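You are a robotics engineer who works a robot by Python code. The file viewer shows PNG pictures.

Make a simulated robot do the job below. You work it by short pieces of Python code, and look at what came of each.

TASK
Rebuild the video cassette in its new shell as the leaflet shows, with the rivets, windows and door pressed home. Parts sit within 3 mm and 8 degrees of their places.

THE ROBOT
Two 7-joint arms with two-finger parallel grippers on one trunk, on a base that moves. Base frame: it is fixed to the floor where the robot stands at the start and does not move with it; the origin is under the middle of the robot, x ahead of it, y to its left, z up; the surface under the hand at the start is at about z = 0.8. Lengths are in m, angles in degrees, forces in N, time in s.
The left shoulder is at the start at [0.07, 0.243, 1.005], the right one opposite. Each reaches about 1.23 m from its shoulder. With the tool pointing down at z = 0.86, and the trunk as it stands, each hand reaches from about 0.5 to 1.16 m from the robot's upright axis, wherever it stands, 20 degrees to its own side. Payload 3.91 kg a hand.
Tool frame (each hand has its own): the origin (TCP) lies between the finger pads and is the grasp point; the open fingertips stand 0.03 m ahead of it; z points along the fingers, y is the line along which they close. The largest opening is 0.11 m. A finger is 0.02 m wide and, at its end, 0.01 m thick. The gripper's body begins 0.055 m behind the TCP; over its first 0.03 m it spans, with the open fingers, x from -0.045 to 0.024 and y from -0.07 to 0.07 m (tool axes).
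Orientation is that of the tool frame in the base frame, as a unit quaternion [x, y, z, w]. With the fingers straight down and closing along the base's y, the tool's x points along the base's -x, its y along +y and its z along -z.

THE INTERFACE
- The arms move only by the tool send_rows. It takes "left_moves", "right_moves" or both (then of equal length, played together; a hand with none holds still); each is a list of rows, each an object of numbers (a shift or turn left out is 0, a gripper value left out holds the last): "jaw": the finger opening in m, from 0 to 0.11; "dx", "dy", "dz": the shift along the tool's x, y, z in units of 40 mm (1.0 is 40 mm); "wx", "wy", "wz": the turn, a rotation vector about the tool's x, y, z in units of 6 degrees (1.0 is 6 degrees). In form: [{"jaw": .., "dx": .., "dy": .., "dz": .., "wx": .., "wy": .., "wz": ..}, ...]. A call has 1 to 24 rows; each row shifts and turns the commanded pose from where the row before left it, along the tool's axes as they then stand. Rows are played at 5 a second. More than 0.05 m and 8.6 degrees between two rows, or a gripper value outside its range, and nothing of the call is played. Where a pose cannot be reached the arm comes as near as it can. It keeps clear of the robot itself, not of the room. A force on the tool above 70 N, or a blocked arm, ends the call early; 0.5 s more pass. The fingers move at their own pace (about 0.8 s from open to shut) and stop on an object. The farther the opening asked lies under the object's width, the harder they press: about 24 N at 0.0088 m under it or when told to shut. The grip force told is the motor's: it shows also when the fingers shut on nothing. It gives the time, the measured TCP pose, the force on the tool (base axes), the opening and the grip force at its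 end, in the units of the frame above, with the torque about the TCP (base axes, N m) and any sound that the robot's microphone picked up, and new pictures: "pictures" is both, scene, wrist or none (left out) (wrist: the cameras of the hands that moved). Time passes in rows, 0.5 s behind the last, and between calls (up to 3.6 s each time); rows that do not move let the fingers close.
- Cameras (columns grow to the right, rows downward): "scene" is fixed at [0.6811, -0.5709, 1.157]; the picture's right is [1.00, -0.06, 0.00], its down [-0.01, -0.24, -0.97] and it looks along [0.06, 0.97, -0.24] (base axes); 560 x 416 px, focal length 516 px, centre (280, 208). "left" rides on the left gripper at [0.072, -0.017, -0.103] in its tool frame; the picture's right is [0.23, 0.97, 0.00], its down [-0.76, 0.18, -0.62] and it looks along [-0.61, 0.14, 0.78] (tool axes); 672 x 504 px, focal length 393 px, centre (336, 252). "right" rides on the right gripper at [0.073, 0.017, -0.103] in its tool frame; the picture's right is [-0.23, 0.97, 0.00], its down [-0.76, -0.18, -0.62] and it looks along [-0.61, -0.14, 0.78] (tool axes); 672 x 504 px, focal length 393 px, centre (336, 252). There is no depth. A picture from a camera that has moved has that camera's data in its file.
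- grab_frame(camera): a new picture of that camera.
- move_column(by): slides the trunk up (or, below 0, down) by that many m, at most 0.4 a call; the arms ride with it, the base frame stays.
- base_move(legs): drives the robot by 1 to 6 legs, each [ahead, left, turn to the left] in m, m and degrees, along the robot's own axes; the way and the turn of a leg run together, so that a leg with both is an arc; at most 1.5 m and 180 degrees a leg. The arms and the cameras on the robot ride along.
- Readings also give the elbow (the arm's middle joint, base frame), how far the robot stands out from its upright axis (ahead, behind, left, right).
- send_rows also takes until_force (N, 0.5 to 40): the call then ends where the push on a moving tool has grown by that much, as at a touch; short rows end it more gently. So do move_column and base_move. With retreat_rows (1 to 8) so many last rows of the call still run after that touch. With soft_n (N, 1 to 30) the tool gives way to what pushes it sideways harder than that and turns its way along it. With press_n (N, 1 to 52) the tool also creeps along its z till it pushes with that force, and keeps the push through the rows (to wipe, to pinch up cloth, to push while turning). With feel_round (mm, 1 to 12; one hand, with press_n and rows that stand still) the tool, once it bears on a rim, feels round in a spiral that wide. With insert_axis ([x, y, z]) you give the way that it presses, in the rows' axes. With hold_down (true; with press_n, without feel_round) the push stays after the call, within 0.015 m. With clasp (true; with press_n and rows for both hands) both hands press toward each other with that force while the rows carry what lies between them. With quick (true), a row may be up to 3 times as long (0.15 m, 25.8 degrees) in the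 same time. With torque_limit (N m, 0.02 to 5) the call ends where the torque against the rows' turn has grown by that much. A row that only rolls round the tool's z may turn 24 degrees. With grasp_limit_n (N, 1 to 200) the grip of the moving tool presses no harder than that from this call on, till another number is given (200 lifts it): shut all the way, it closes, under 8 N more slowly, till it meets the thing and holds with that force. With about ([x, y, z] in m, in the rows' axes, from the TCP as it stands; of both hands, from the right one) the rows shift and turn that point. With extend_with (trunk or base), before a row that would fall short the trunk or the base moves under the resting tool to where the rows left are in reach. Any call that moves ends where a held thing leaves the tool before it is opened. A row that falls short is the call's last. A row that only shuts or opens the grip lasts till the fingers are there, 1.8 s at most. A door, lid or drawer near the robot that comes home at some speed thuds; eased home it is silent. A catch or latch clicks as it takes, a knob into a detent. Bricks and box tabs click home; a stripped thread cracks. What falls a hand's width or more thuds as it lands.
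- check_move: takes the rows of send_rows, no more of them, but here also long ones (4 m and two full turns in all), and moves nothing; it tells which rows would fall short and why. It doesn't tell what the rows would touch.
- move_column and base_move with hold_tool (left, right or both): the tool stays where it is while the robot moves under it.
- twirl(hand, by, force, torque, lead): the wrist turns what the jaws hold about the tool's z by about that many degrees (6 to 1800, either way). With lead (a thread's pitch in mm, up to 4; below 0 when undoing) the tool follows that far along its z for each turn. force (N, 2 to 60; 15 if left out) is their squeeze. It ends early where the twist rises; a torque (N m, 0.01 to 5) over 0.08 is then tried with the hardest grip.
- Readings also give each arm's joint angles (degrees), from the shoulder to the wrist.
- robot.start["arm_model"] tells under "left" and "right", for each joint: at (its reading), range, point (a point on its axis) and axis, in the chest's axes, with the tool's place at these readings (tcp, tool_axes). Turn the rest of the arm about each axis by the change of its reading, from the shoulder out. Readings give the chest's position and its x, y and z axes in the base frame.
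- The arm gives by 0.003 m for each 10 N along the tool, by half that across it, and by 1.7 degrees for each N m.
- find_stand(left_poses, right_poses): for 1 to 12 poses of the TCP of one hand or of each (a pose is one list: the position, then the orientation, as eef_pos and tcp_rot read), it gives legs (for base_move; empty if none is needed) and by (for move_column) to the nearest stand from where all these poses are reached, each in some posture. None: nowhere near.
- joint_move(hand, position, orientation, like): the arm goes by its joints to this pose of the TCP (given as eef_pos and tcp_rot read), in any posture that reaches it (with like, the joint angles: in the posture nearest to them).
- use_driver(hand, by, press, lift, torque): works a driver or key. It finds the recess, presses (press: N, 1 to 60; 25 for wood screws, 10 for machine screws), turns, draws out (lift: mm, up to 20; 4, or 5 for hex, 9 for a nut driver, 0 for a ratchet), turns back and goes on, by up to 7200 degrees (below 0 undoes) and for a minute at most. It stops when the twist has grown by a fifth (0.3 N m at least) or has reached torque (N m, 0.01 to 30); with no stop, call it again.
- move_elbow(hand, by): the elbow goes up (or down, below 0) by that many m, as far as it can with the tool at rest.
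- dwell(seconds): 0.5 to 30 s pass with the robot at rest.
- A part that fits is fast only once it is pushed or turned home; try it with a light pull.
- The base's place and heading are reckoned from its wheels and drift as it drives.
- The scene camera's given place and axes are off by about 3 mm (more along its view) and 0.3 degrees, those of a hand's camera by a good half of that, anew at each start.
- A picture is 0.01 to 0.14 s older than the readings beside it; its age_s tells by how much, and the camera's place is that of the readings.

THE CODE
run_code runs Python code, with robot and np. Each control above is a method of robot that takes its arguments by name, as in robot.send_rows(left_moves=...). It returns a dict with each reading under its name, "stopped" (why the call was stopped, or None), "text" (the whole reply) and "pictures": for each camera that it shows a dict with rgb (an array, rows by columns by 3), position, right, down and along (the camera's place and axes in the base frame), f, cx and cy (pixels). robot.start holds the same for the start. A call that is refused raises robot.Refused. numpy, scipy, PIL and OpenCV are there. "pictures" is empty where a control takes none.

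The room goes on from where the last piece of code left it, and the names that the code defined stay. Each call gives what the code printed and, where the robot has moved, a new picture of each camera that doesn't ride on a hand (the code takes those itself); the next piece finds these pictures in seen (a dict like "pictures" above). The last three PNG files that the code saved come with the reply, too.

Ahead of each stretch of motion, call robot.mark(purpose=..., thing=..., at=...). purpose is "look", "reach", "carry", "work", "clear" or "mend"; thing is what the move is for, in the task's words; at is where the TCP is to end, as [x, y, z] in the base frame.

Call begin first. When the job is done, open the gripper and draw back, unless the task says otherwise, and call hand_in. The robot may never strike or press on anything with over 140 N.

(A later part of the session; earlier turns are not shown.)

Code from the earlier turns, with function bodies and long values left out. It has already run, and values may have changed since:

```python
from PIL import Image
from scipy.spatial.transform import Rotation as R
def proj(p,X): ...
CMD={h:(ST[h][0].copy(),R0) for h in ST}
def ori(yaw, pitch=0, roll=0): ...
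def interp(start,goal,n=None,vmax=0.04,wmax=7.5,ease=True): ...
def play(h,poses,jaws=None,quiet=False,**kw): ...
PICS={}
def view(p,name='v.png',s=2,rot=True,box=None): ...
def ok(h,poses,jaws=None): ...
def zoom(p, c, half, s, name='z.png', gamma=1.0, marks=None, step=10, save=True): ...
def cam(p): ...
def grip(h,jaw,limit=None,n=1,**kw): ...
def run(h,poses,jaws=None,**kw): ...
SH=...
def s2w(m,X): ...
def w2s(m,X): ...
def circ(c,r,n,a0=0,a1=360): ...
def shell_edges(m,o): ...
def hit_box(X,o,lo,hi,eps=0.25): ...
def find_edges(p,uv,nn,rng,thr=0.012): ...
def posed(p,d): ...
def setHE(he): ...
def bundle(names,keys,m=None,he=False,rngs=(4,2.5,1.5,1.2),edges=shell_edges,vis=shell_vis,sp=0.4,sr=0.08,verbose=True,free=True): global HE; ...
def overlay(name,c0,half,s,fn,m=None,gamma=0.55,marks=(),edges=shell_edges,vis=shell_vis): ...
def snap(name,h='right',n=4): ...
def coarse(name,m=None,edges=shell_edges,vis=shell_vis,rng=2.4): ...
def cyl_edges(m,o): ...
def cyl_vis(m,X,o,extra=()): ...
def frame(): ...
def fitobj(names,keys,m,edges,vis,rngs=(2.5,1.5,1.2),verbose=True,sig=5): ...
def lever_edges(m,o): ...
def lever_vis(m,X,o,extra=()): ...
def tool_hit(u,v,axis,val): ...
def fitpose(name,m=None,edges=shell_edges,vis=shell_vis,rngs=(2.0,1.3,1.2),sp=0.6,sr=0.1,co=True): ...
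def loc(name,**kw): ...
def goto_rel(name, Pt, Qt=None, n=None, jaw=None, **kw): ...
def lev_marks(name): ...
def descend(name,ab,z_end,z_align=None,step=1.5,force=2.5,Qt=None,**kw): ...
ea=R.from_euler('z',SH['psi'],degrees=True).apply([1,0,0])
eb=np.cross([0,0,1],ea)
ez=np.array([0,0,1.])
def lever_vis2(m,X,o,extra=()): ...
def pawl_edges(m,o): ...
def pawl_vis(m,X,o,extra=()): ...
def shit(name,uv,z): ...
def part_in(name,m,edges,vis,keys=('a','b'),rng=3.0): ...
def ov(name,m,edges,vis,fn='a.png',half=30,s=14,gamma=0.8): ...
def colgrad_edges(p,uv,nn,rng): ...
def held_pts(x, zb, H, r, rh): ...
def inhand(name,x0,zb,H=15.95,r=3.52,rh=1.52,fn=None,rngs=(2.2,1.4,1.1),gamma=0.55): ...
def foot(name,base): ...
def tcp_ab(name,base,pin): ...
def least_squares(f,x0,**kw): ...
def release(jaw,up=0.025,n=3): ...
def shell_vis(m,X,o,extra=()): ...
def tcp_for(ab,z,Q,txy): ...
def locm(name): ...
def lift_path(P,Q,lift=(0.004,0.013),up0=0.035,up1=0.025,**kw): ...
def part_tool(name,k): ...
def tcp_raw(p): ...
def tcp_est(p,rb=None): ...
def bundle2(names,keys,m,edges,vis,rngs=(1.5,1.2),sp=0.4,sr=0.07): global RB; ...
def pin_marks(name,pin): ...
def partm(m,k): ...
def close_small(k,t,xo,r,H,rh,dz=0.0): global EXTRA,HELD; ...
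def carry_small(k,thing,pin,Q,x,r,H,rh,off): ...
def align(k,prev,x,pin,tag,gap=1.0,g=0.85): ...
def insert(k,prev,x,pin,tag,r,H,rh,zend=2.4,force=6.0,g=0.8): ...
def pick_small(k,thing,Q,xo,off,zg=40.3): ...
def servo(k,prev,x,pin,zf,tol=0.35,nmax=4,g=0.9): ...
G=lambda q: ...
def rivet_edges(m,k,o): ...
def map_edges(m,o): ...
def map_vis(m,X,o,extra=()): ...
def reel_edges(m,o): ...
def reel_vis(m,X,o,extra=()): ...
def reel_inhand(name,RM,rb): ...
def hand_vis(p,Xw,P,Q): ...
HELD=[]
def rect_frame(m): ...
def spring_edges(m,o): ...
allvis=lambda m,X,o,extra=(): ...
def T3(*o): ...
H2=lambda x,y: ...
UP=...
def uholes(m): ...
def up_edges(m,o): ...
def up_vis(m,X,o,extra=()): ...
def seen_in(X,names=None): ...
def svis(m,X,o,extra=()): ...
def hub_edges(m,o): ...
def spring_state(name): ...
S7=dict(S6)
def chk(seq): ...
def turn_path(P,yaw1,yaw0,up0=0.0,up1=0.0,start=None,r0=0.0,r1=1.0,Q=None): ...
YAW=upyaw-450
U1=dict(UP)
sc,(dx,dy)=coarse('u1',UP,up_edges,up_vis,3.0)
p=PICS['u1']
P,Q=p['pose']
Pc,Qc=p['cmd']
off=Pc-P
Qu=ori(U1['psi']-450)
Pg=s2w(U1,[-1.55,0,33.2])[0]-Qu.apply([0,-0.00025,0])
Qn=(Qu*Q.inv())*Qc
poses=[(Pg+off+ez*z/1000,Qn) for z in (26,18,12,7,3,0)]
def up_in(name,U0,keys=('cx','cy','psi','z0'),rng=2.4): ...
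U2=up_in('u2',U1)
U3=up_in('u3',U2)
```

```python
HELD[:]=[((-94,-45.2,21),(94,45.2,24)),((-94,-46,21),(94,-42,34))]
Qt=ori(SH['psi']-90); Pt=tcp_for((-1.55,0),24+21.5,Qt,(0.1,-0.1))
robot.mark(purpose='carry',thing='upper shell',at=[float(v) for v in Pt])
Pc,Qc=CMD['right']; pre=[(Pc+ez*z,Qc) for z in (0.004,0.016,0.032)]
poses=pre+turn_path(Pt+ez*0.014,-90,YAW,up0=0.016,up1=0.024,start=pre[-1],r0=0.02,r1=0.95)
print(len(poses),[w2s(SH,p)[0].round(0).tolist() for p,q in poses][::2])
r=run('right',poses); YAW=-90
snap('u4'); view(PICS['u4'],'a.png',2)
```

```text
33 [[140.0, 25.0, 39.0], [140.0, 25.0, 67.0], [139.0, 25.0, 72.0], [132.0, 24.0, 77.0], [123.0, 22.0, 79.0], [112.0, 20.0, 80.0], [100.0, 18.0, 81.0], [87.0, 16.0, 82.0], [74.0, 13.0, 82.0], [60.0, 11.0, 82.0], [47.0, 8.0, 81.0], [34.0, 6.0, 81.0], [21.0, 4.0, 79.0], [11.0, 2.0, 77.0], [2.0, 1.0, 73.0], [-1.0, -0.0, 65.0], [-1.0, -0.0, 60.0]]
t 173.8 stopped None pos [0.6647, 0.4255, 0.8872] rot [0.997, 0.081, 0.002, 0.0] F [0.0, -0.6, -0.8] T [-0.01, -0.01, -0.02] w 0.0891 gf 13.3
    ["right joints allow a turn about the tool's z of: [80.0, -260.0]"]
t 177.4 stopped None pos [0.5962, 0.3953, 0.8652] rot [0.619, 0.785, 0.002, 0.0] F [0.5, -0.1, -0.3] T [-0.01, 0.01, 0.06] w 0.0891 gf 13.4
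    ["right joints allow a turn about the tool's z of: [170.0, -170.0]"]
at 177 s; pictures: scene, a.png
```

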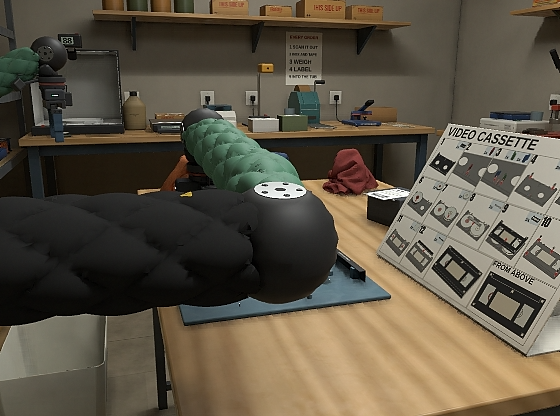

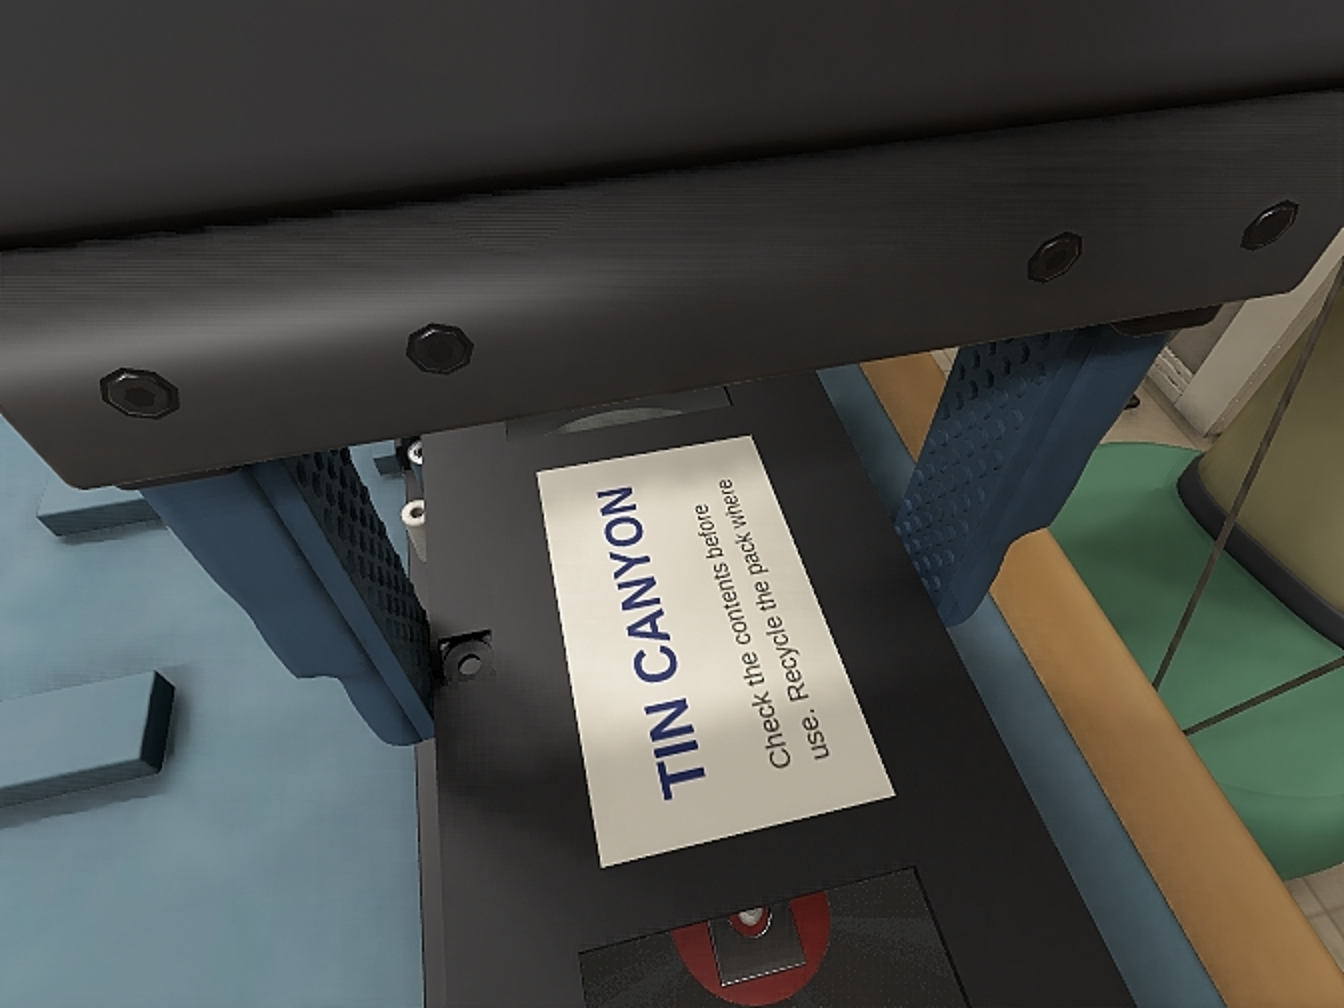

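```python
def rigid_pts(T,X): return T[0]+T[1].apply(X/1000)
def fit6(name,T,efn,vfn=None,free=(1,1,1,1,1,1),rngs=(2,1.3,1.2),sig=(5,5,5,5,5,5),useheld=False,verbose=True,thr=0.02):
    # efn(o)->X,Tan in part frame (mm), T=(P,Q) part frame in world; camera fixed at the picture's pose
    p=PICS[name]; c=cam(p); P,Q=p.get('pose') or tcp_est(p); fr=np.array(free,bool); x=np.zeros(fr.sum()); sig=np.array(sig,float)
    pp=dict(p); 
    if not useheld: pp['held']=[]
    def TT(x):
        d=np.zeros(6); d[fr]=x; return (T[0]+T[1].apply(d[:3]/1000),T[1]*R.from_rotvec(np.radians(d[3:])))
    for rng in rngs:
        Tc=TT(x); o=Tc[1].inv().apply(c['position']-Tc[0])*1000; X,Tn=efn(o); Xw=rigid_pts(Tc,X)
        v=hand_vis(pp,Xw,P,Q)
        if vfn is not None: v&=vfn(X,o)
        X,Tn,Xw=X[v],Tn[v],Xw[v]; uv=proj(c,Xw); t=proj(c,rigid_pts(Tc,X+0.1*Tn))-uv; t/=np.linalg.norm(t,axis=1)[:,None]+1e-12; nn=np.c_[-t[:,1],t[:,0]]
        of,st=find_edges(p,uv,nn,rng); k=st>thr; X=X[k]; nn=nn[k]; uv=uv[k]+nn*of[k,None]; w=np.clip(st[k]/0.06,0.3,1)
        er=lambda x:((proj(c,rigid_pts(TT(x),X))-uv)*nn).sum(1)
        def f(x):
            e=er(x)/0.3; return np.r_[w*np.sign(e)*np.sqrt(np.log1p(e*e))*0.6,x/sig[fr]]
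        x=least_squares(f,x,max_nfev=25).x
    Tn=TT(x)
    if verbose: print(name,'n',len(X),'med',np.median(np.abs(er(x))).round(2),'x',x.round(2))
    return Tn
def in_tool(name,T):
    P,Q=PICS[name]['pose']; return (Q.inv().apply(T[0]-P),Q.inv()*T[1])
def from_tool(name,Tt):
    P,Q=PICS[name]['pose']; return (P+Q.apply(Tt[0]),Q*Tt[1])
QS=R.from_euler('z',SH['psi'],degrees=True)
def in_shell(T,lab=''):
    c=w2s(SH,T[0])[0]; rv=(QS.inv()*T[1]).as_rotvec(degrees=True); print(lab,'at',c.round(2),'rot',rv.round(2)); return c,rv
def ov6(name,T,efn,c0,half,s,fn,gamma=0.6,vfn=None,marks=()):
    p=PICS[name]; c=cam(p); o=T[1].inv().apply(c['position']-T[0])*1000; X,_=efn(o)
    if vfn is not None: X=X[vfn(X,o)]
    return zoom(p,c0,half,s,fn,gamma=gamma,marks=[(proj(c,rigid_pts(T,X)),(255,0,255))]+list(marks))
upE=lambda o:up_edges(UP,o); upV=lambda X,o:X[:,2]>1
def Tm(m): return (np.array([m['cx'],m['cy'],m['z0']])/1000,R.from_euler('z',m['psi'],degrees=True))
T3u=fit6('u3',Tm(U3),upE,upV); Tt=in_tool('u3',T3u)
p=PICS['u4']; p['d']=np.zeros(6); p['pose']=posed(p,p['d'])
T4=fit6('u4',from_tool('u4',Tt),upE,upV); Tt4=in_tool('u4',T4)
for t in (Tt,Tt4): print((t[0]*1000).round(2),(t[1]*ori(-90)).as_rotvec(degrees=True).round(2))
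# map of what shows round / through the held shell
def low_edges(m,o):
    E=[shell_edges(m,o),circ((0.45,45.2,19.45),12.92,48),spring_edges(S7,o),circ((50.2,-52,18.35),3.55,20),circ((50.2,-52,18.35),1.54,12),circ((50.2,52,18.35),3.55,20),circ((50.2,52,18.35),1.54,12)]
    return np.vstack([e[0] for e in E]),np.vstack([e[1] for e in E])
NS=len(shell_edges(SH,np.array([0,0,200.]))[0])
def make_lowvis(name,Tt):
    def vis(m,X,o,extra=()):
        v=np.ones(len(X),bool); v[:NS]=svis(m,X[:NS],o,extra); v[NS:NS+48]=~hit_box(X[NS:NS+48],o,(-7.5,-55,19),(8,55,21),0)
        P,Q=posed(PICS[name],PICS[name]['d']); T=(P+Q.apply(Tt[0]),Q*Tt[1])
        Xu=T[1].inv().apply(s2w(m,X)-T[0])*1000; ou=T[1].inv().apply(s2w(m,o)[0]-T[0])*1000
        for z in (12,10):
            t=(z-Xu[:,2])/(ou[2]-Xu[:,2]); H=Xu+(ou-Xu)*t[:,None]; u,w=H[:,0],np.abs(H[:,1]); g=0.7
            plate=(u>-46.4-g)&(w<93.5+g)&((u<43.3+g)|((w>80.4-g)&(u<56.4+g)))&~((np.abs(u)<24.9-g)&(w>49.4+g)&(w<79.3-g))
            v&=~plate
        return v
    return vis
p['held']=[]; lv=make_lowvis('u4',Tt4); fitpose('u4',edges=low_edges,vis=lv)
in_shell(from_tool('u4',Tt4),'upper')
overlay('u4',(380,150),(130,150),4,'a.png',SH,0.6,edges=low_edges,vis=lv)
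ov6('u4',from_tool('u4',Tt4),upE,(336,165),(200,165),3,'b.png',vfn=upV)
```

```text
u3 n 159 med 0.16 x [-0.03 -0.02 -0.09  0.02  0.25 -0.02]
u4 n 156 med 0.13 x [-0.04 -0.22 -0.15  0.24  0.19 -0.1 ]
[ 0.02  1.44 33.61] [ 0.25 -0.4   0.04]
[-0.2   1.4  33.76] [ 0.44 -0.16  0.14]
u4 n 67 med 0.22 d [ 0.81 -0.51  0.7  -0.08 -0.02 -0.04] | tcp(shell) [ 0.11 -1.73 58.42] rot [-0.22  0.04 90.3 ] | tcp-cmd [ 1.9  -1.22 -1.08]
upper at [ 1.58 -1.84 24.66] rot [ 0.01  0.32 -0.44]
a.png origin 250 0 scale 4
b.png origin 136 0 scale 3
at 177 s; pictures: a.png, b.png
```

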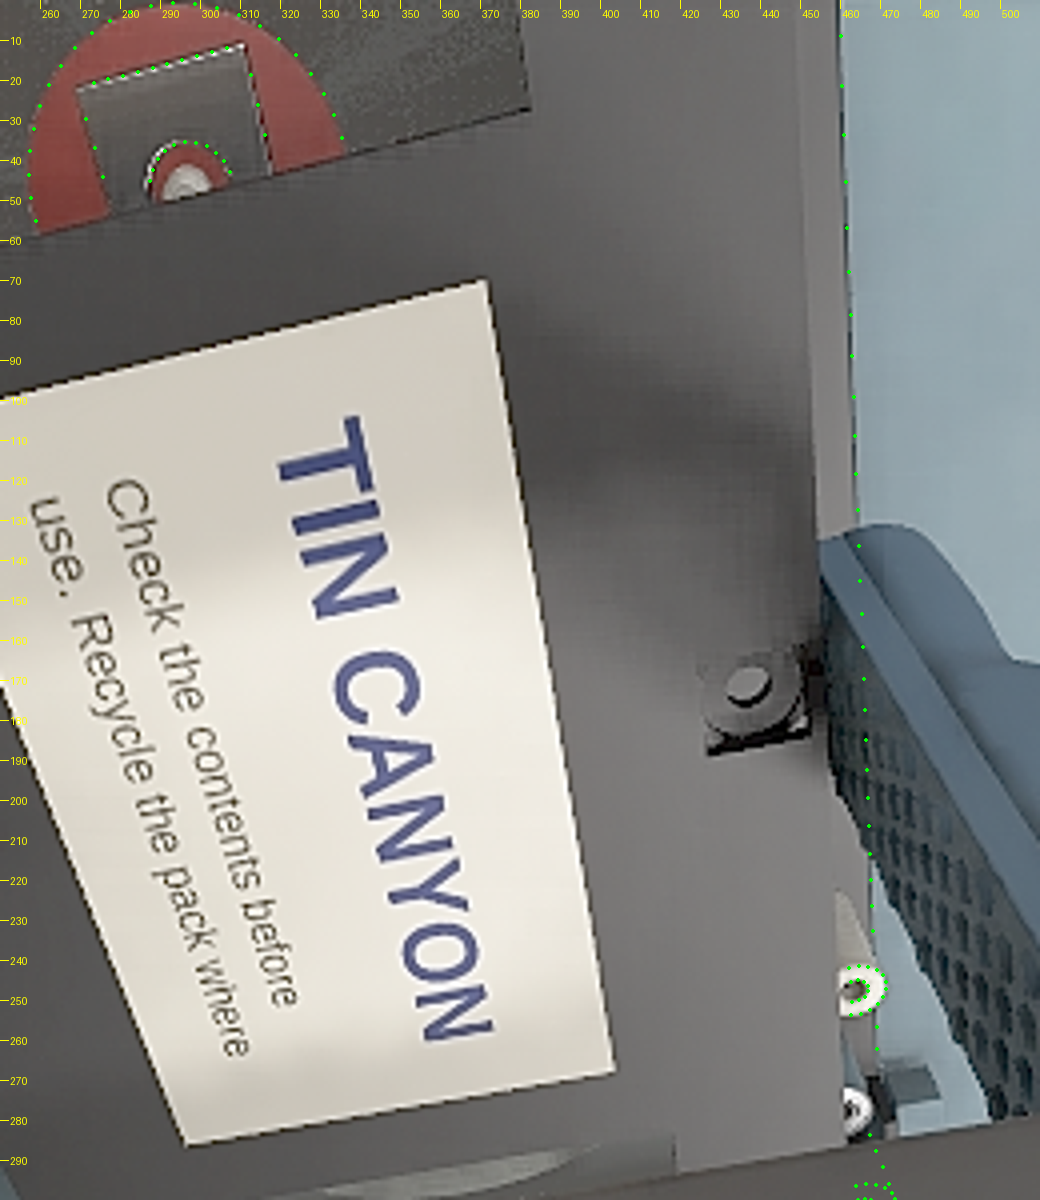

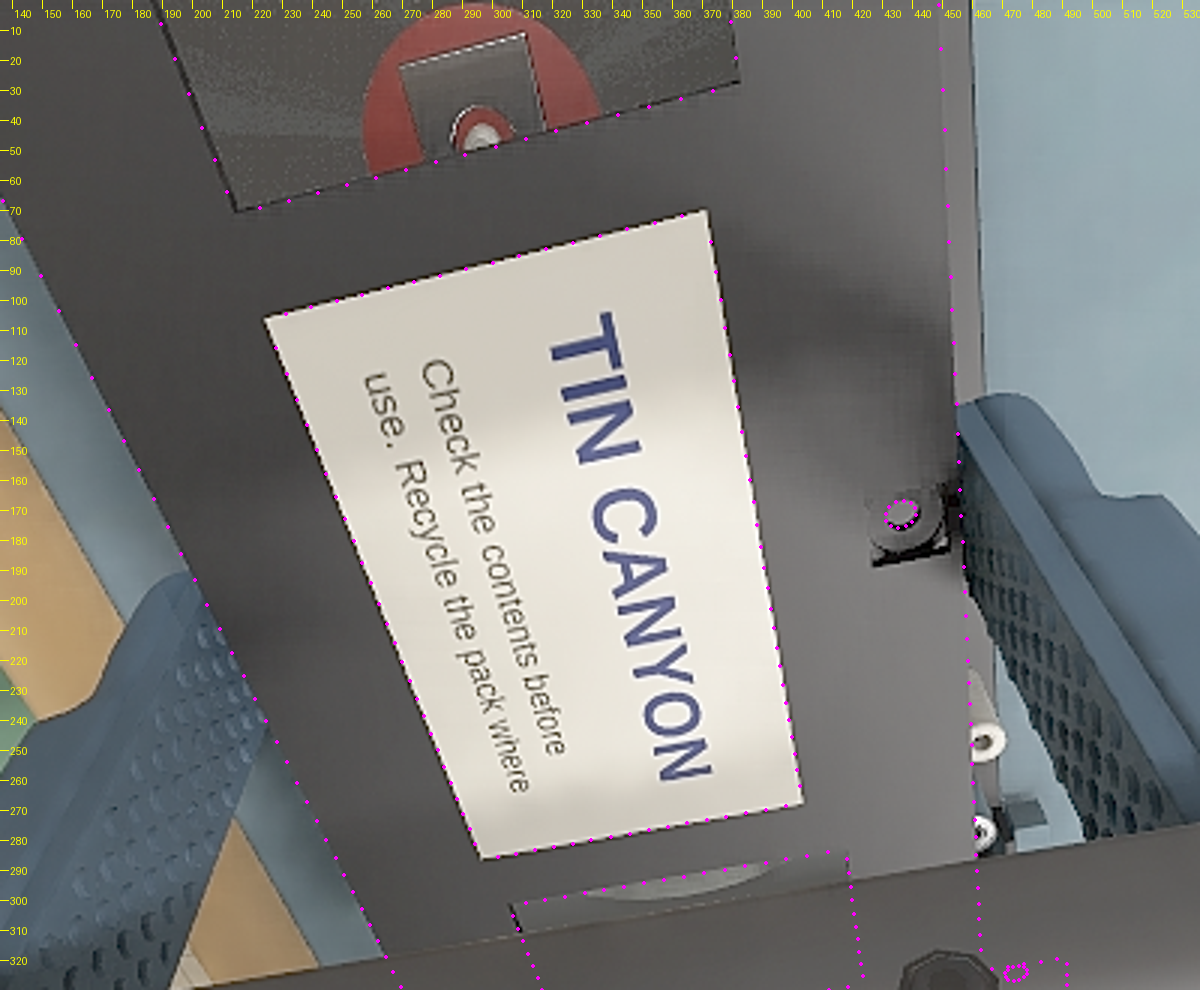

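```python
def move_part(name,Tt,Tgoal):
    # commanded pose that brings the held part (pose Tt in the tool) to Tgoal, as located in picture `name`
    p=PICS[name]; P,Q=p['pose']; Pc,Qc=p['cmd']; Qg=Tgoal[1]*Tt[1].inv(); Pg=Tgoal[0]-Qg.apply(Tt[0])
    return (Pc+(Pg-P),(Qg*Q.inv())*Qc)
def goalT(a,b,z,yaw=0): return (s2w(SH,[a,b,z])[0],QS*R.from_euler('z',yaw,degrees=True))
def up_state(name,Tt):
    snap(name); p=PICS[name]; p['held']=[]; p['d']=np.zeros(6); p['pose']=posed(p,p['d'])
    T=fit6(name,from_tool(name,Tt),upE,upV); Tn=in_tool(name,T); lv=make_lowvis(name,Tn); fitpose(name,edges=low_edges,vis=lv)
    print('in hand',(Tn[0]*1000).round(2),(Tn[1]*ori(-90)).as_rotvec(degrees=True).round(2)); in_shell(from_tool(name,Tn),'upper'); return Tn,lv
g=move_part('u4',Tt4,goalT(0,0,21.6)); play('right',interp(CMD['right'],g,2))
Tt5,lv=up_state('u5',Tt4)
overlay('u5',(380,150),(130,150),4,'a.png',SH,0.6,edges=low_edges,vis=lv)
```

```text
t 178.3 stopped None pos [0.5932, 0.3971, 0.8617] rot [0.615, 0.788, 0.007, 0.002] F [0.2, -0.2, -0.4] T [0.03, -0.01, 0.01] w 0.0891 gf 13.4
    ["right joints allow a turn about the tool's z of: [170.0, -170.0]"]
u5 n 154 med 0.13 x [-0.   -0.01 -0.01 -0.    0.01 -0.  ]
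u5 n 70 med 0.25 d [ 1.49  0.17  1.34 -0.07 -0.04 -0.02] | tcp(shell) [-1.69  0.37 55.75] rot [-0.76 -0.23 89.74] | tcp-cmd [ 1.81 -0.97 -0.68]
in hand [-0.21  1.39 33.77] [ 0.45 -0.16  0.14]
upper at [ 0.07  0.37 22.  ] rot [ 0.18 -0.18  0.11]
a.png origin 250 0 scale 4
at 178 s; pictures: scene, a.png
```

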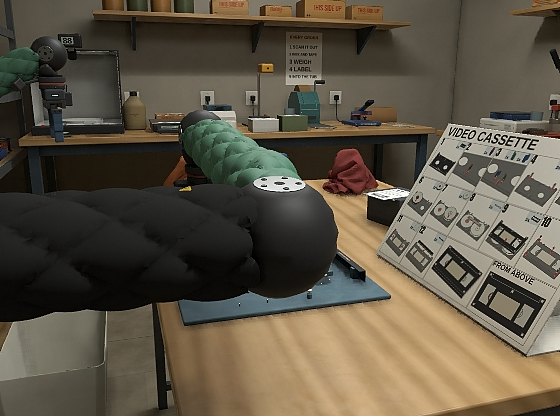

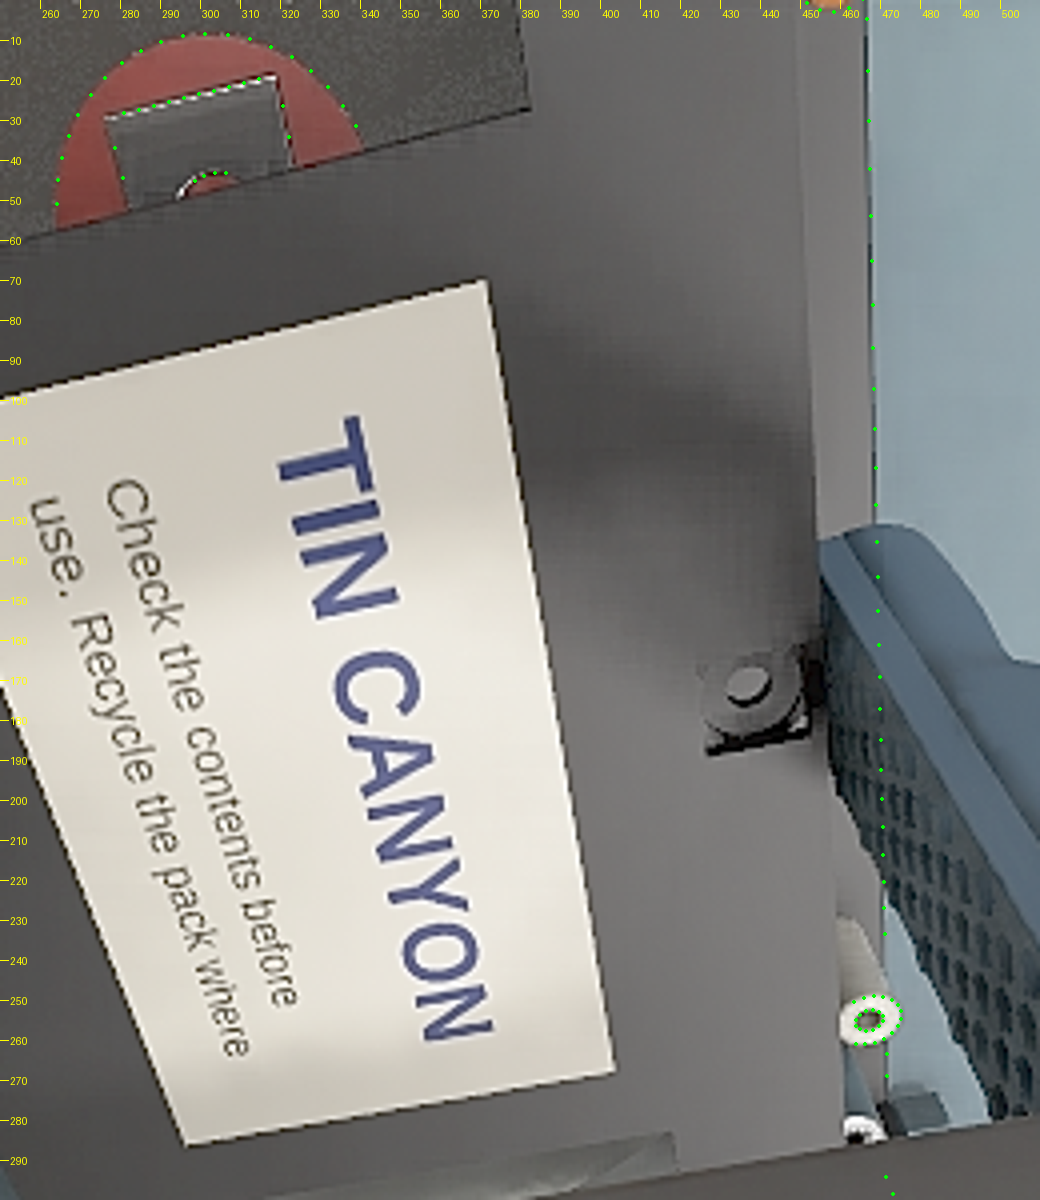

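```python
def lower_part(name,Tt,a,b,zs,yaw=0,force=3,keepQ=False,**kw):
    poses=[move_part(name,Tt,goalT(a,b,z,yaw)) for z in zs]
    if keepQ:
        p=PICS[name]; P,Q=p['pose']; Pc,Qc=p['cmd']
        poses=[(Pc+(s2w(SH,[a,b,z])[0]-Q.apply(Tt[0])-P),Qc) for z in zs]
    return play('right',poses,until_force=force,**kw)
r=lower_part('u5',Tt5,0,0.1,[21.2,20,18.8,17,15,13.5,12.5,11.7,11.0],force=3,keepQ=True)
Tt6,lv=up_state('u6',Tt5)
overlay('u6',(380,150),(130,150),4,'a.png',SH,0.6,edges=low_edges,vis=lv); zoom(PICS['u6'],(437,172),22,20,'b.png',0.5)
```

```text
t 180.8 stopped stopped in row 9 (right hand): the force on the tool changed by as much as was asked; the commanded pose now lies on the row's line, as far along as the tool got pos [0.5953, 0.3968, 0.8535] rot [0.615, 0.789, 0.005, 0.001] F [0.1, 0.3, -0.7] T [0.03, -0.03, 0.01] w 0.0891 gf 13.4
    ["right joints allow a turn about the tool's z of: [170.0, -170.0]", "stopped in row 9 (right hand): the force on the tool changed by as much as was asked; the commanded pose now lies on the row's line, as far along as the tool got"]
u6 n 153 med 0.13 x [ 0.09  0.14  0.23  0.3  -0.4  -0.02]
u6 n 66 med 0.16 d [ 0.47 -1.12  0.64 -0.06 -0.01 -0.04] | tcp(shell) [-1.49  0.19 46.29] rot [-0.52 -0.17 89.72] | tcp-cmd [-0.06 -0.16  0.39]
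in hand [-0.07  1.48 33.53] [0.05 0.14 0.17]
upper at [ 0.25  0.25 12.77] rot [ 0.36 -0.39  0.12]
a.png origin 250 0 scale 4
b.png origin 415 150 scale 20
at 181 s; pictures: scene, a.png, b.png
```

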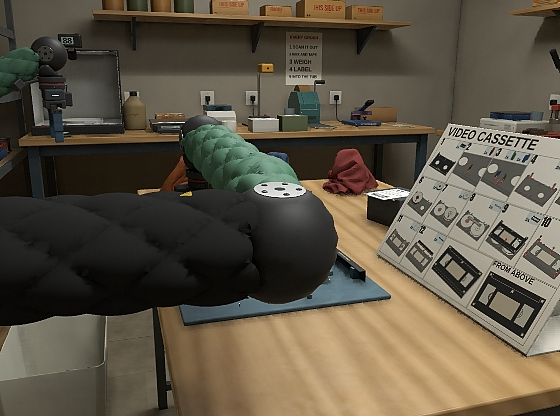

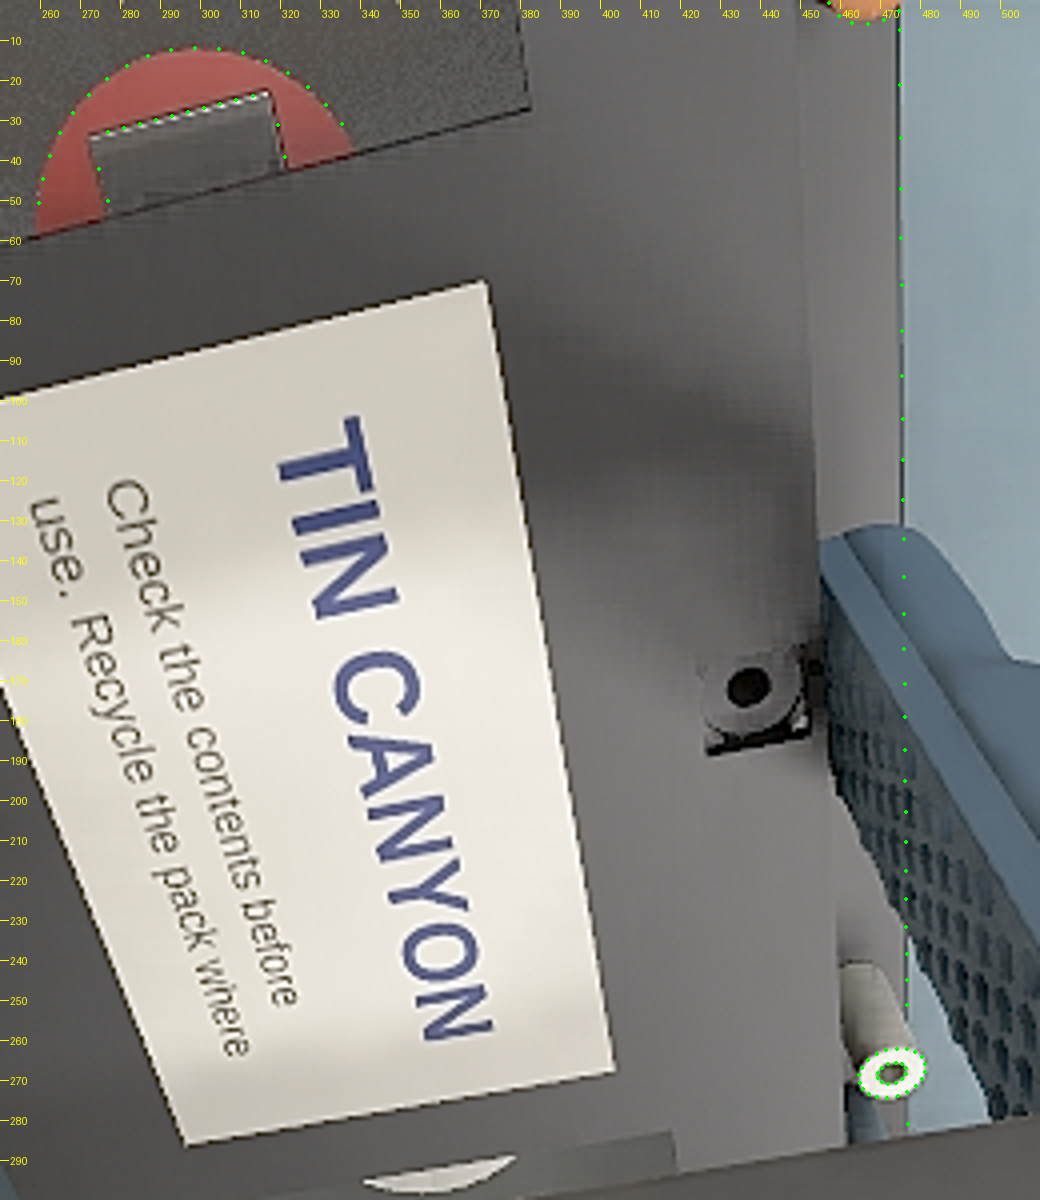

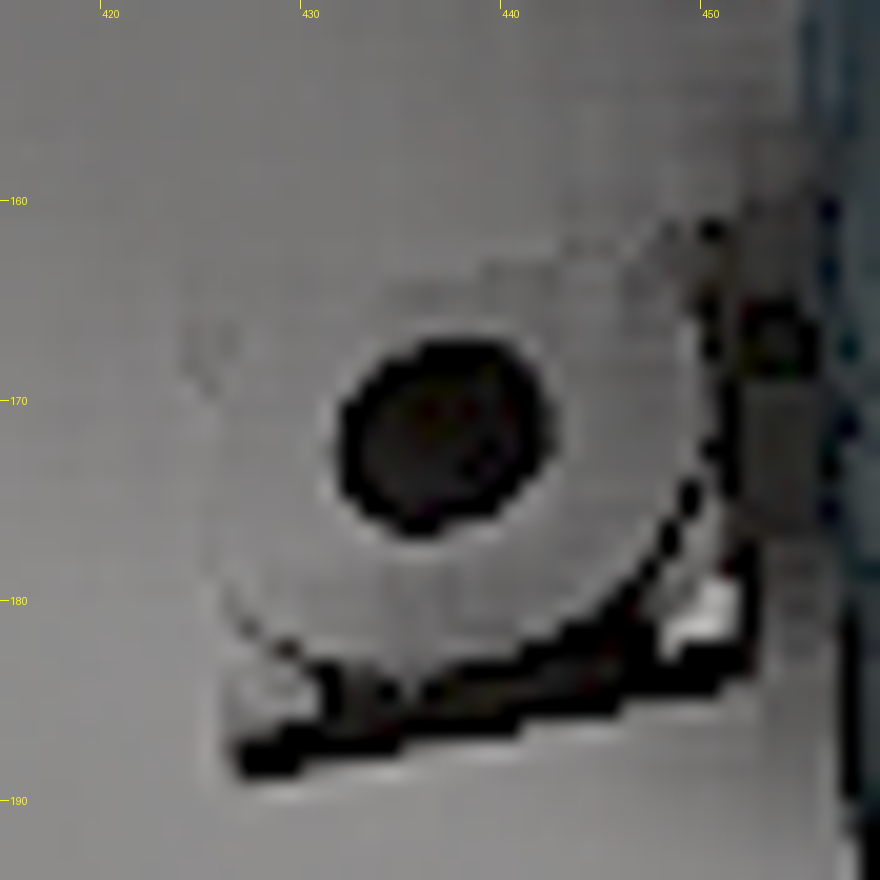

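```python
Pc,Qc=CMD['right']
robot.mark(purpose='clear',thing='upper shell',at=[float(v) for v in Pc+ez*0.034])
Pl=Pc-ez*0.0007-ea*0.00015-eb*0.00015
play('right',[(Pl,Qc),(Pl,Qc)],[None,0.1],grasp_limit_n=200); HELD[:]=[]
poses=interp(CMD['right'],(Pl+ez*0.035,Qc),3); play('right',poses)
snap('u7'); p=PICS['u7']; view(p,'a.png',2); p['d']=np.zeros(6); p['pose']=posed(p,p['d'])
T7=fit6('u7',goalT(0,0,12),upE,upV,rngs=(4,2.5,1.3,1.2),free=(1,1,1,0,0,1)); T7=fit6('u7',T7,upE,upV); Tt7=in_tool('u7',T7); lv=make_lowvis('u7',Tt7); fitpose('u7',edges=low_edges,vis=lv); in_shell(from_tool('u7',Tt7),'upper')
overlay('u7',(380,160),(130,160),4,'b.png',SH,0.6,edges=low_edges,vis=lv)
```

```text
t 181.4 stopped None pos [0.5947, 0.3953, 0.852] rot [0.615, 0.788, 0.004, 0.001] F [-0.2, 0.3, 0.1] T [0.0, 0.03, 0.03] w 0.1005 gf 0.0
    ["right joints allow a turn about the tool's z of: [170.0, -170.0]"]
t 182.4 stopped None pos [0.594, 0.3949, 0.8876] rot [0.615, 0.788, 0.004, 0.002] F [0.5, -0.2, 0.2] T [-0.03, 0.01, 0.01] w 0.1005 gf 0.0
    ["right joints allow a turn about the tool's z of: [170.0, -170.0]"]
u7 n 213 med 0.27 x [-1.07 -0.65  0.42  0.33]
u7 n 219 med 0.19 x [ 0.1   0.22  0.51  0.45 -0.05 -0.14]
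u7 n 83 med 0.19 d [-0.    0.52  0.06 -0.03  0.05  0.  ] | tcp(shell) [-2.63 -0.6  80.59] rot [-0.48 -0.17 89.71] | tcp-cmd [-0.87 -1.01  0.38]
upper at [-0.91  0.06 12.98] rot [0.43 0.01 0.19]
b.png origin 250 0 scale 4
at 182 s; pictures: scene, a.png, b.png
```

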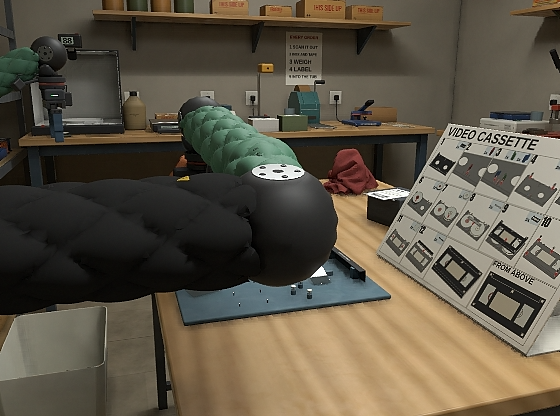

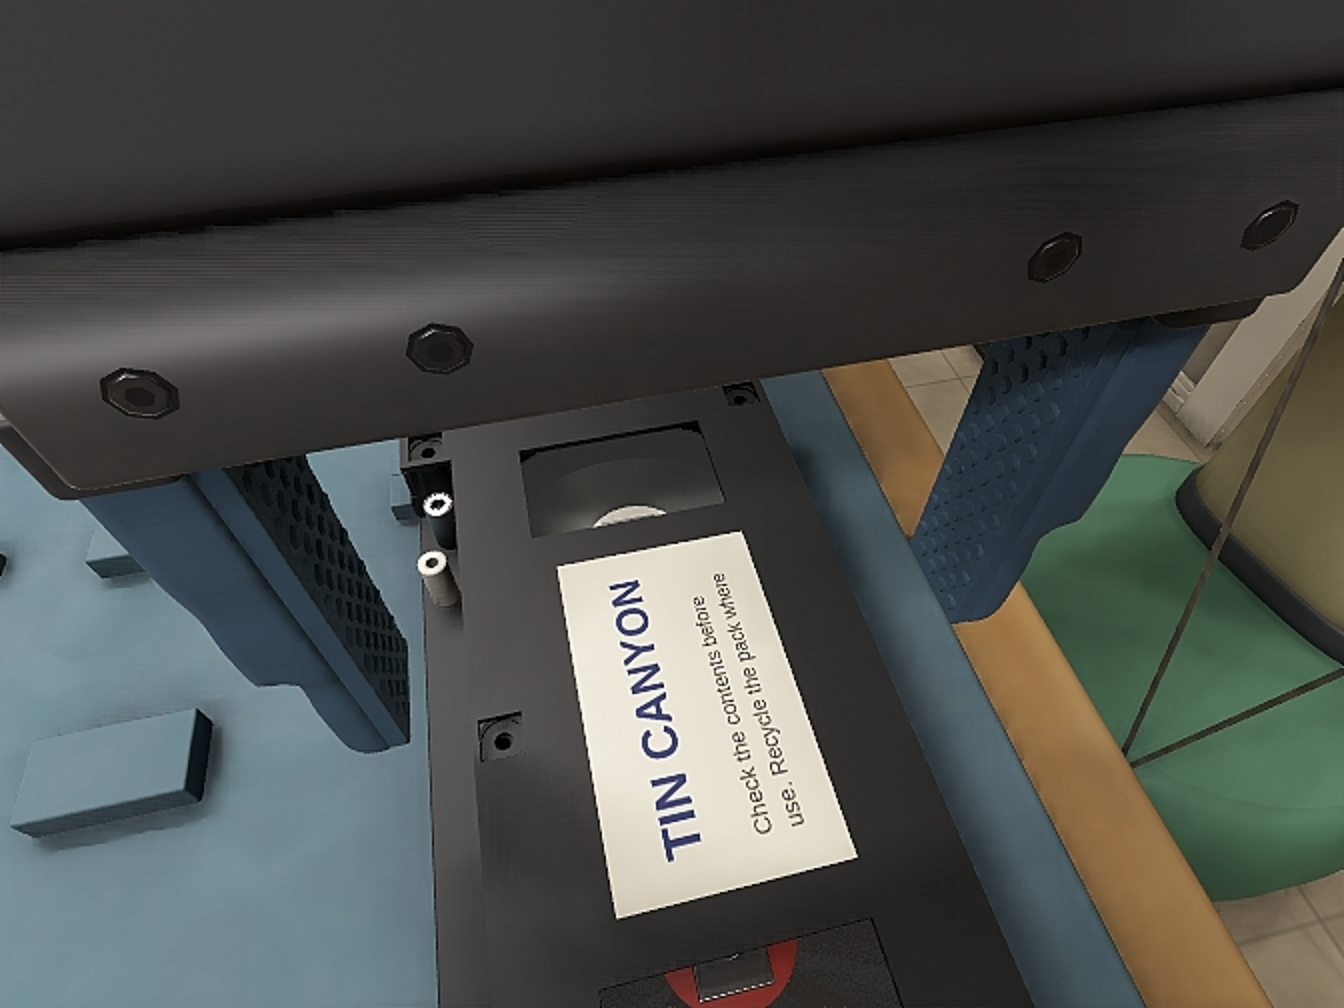

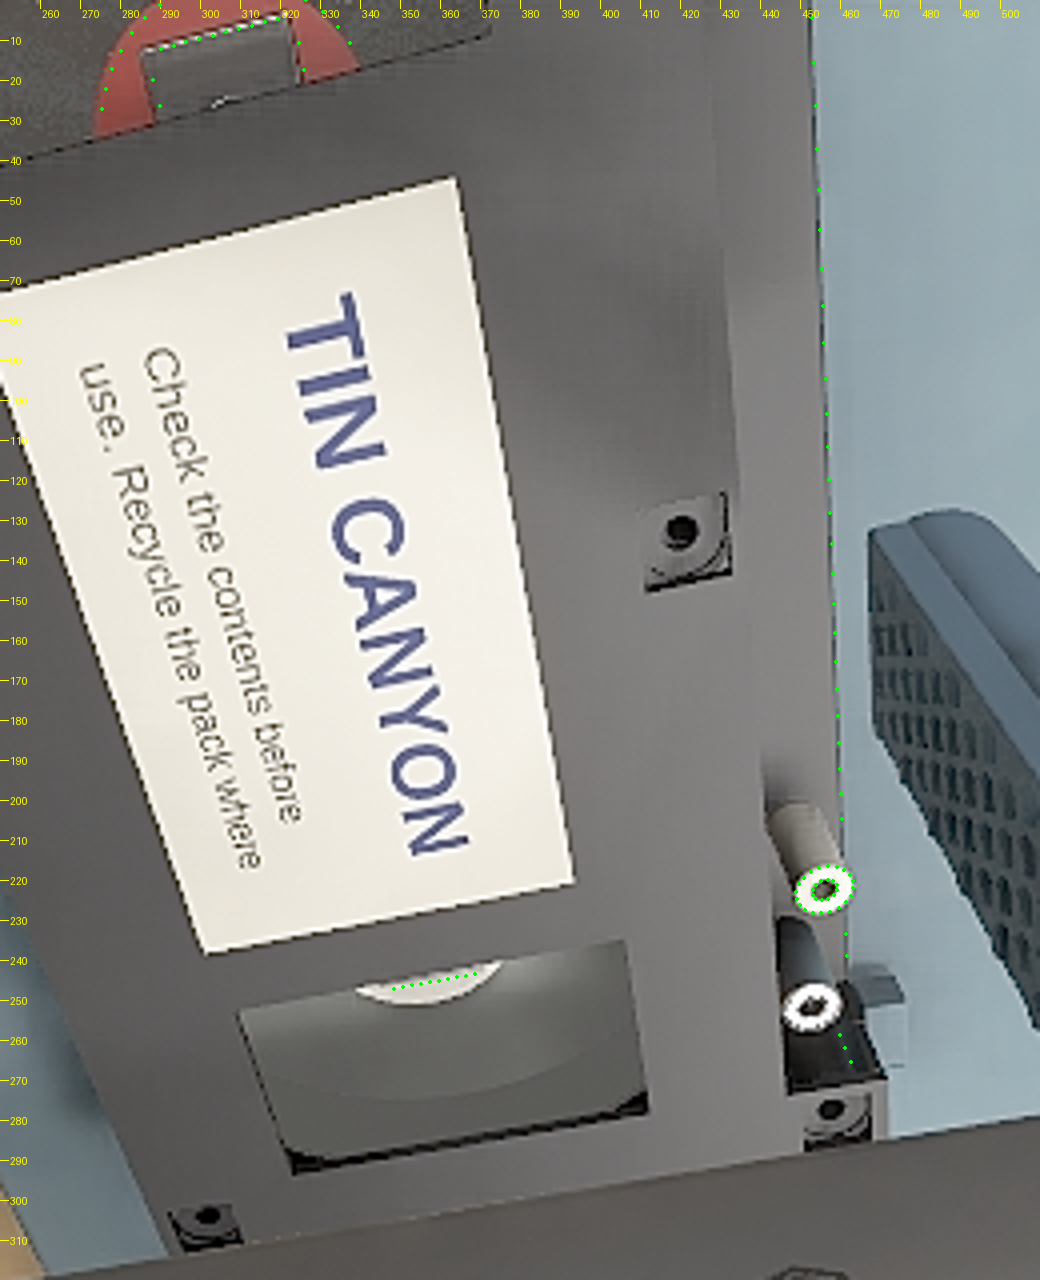

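```python
p=PICS['u7']
ims=[zoom(p,c,16,14,gamma=0.45,save=False) for c in [(421,135),(458,278),(302,304)]]
W=Image.new('RGB',(448*3,448)); [W.paste(im,(448*i,0)) for i,im in enumerate(ims)]; W.save('a.png')
zoom(p,(615,120),(57,45),10,'b.png',0.8); zoom(PICS['u5'],(622,135),(50,55),10,'c.png',0.8)
```

```text
b.png origin 558 75 scale 10
c.png origin 572 80 scale 10
at 182 s; pictures: a.png, b.png, c.png
```

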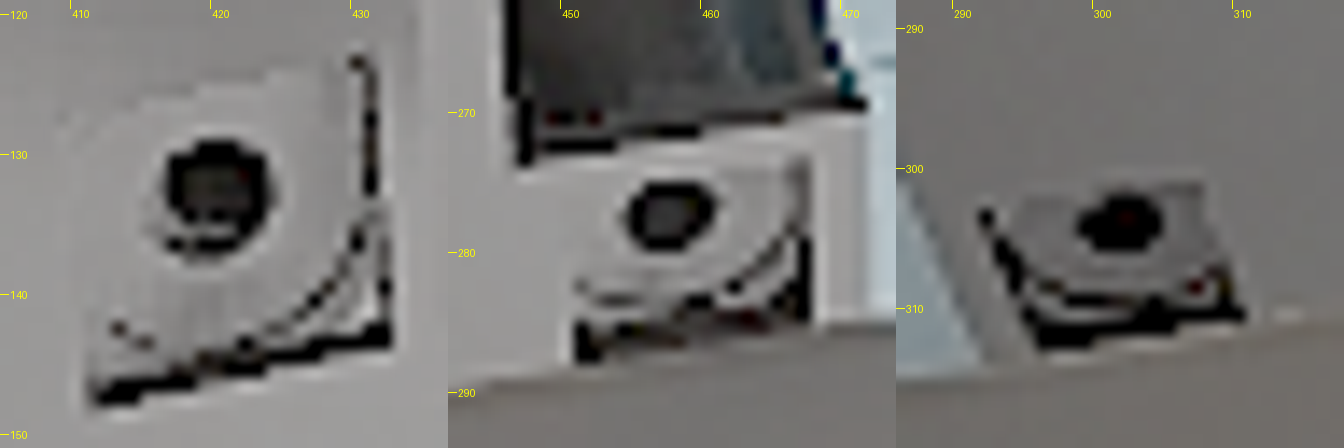

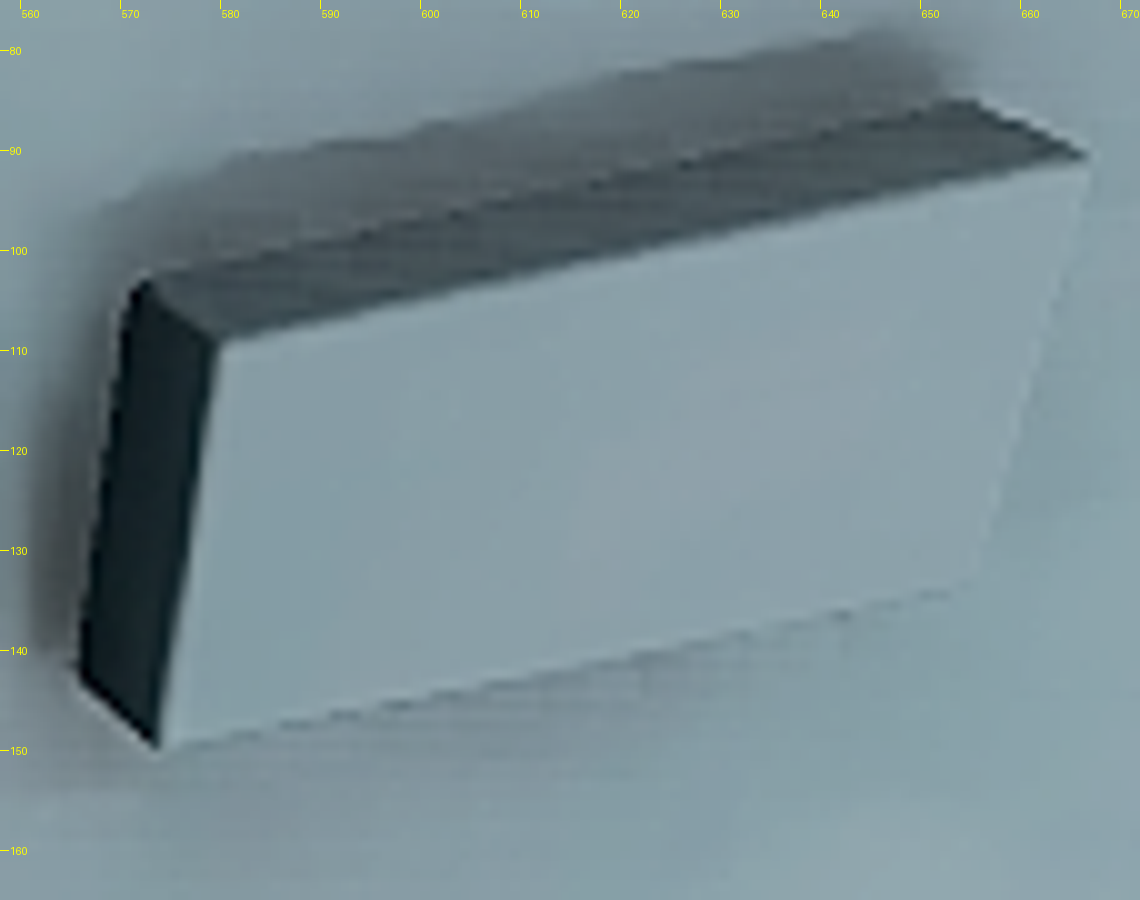

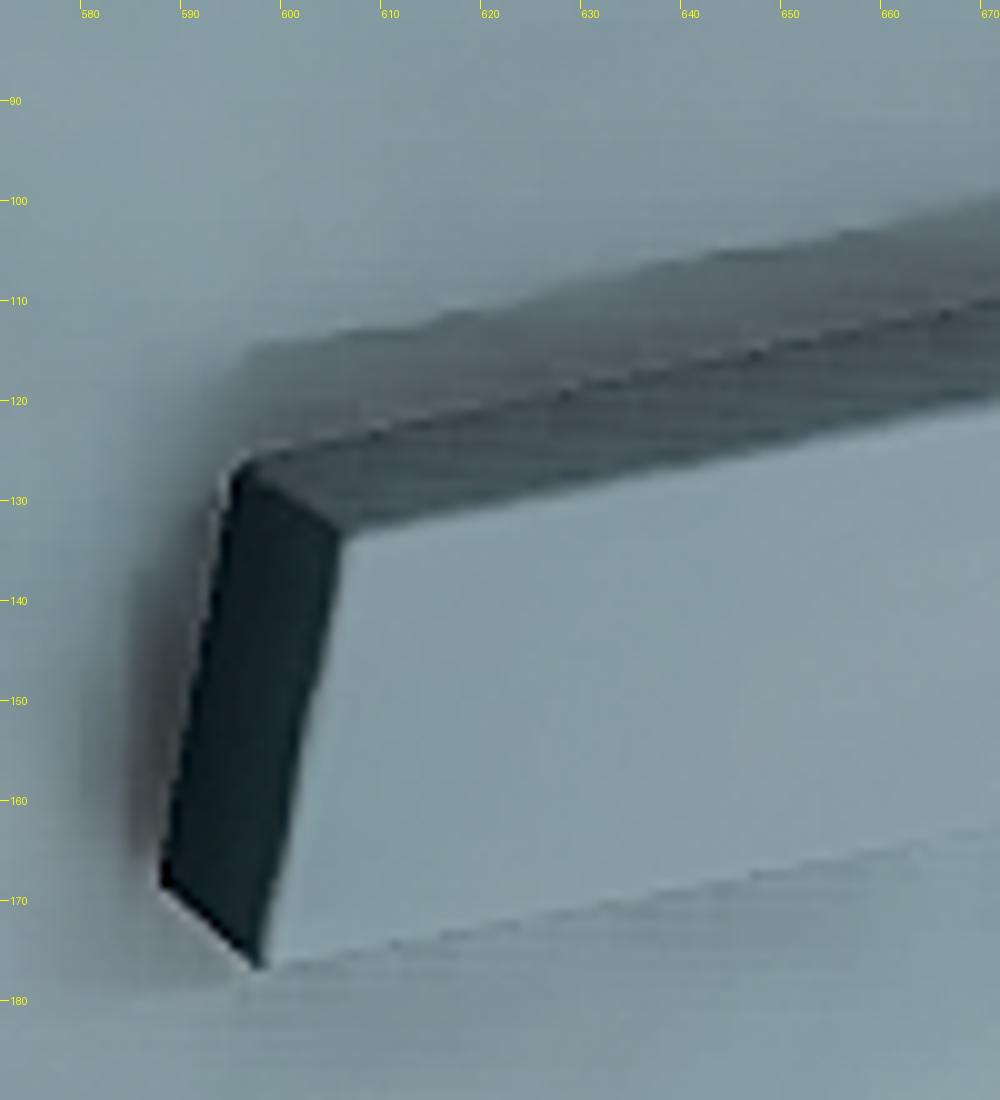

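```python
print(T3(('u7',(579.8,109.2)),('u5',(606.2,133.5))),T3(('u7',(573.8,150)),('u5',(598.3,177.2))))
for n,uv in [('u7',(571.5,102.5)),('u7',(565.5,142.5)),('u7',(654.5,84.5)),('u5',(596,125.8)),('u5',(587.8,168.5))]: print(n,shit(n,uv,-0.2).round(1))
for z in (6,7,8):
    print(z,[shit('u7',uv,z).round(1).tolist() for uv in [(579.8,109.2),(573.8,150),(667,90.8),(655.5,133.3)]])
view(PICS['u6'],'a.png',2)
```

```text
(array([108.4, -11.3,   7.1]), np.float64(0.3)) (array([107.5, -29.8,   9.2]), np.float64(0.2))
u7 [108.3 -10.5  -0.2]
u7 [108.1 -30.1  -0.2]
u7 [143.4 -10.5  -0.2]
u5 [108.1 -10.9  -0.2]
u5 [107.9 -30.6  -0.2]
6 [[109.2, -11.7, 6.0], [109.3, -31.5, 6.0], [145.1, -11.8, 6.0], [145.4, -31.4, 6.0]]
7 [[108.6, -11.2, 7.0], [108.8, -31.0, 7.0], [144.4, -11.4, 7.0], [144.6, -30.9, 7.0]]
8 [[108.1, -10.8, 8.0], [108.2, -30.4, 8.0], [143.6, -10.9, 8.0], [143.9, -30.3, 8.0]]
at 182 s; pictures: a.png
```

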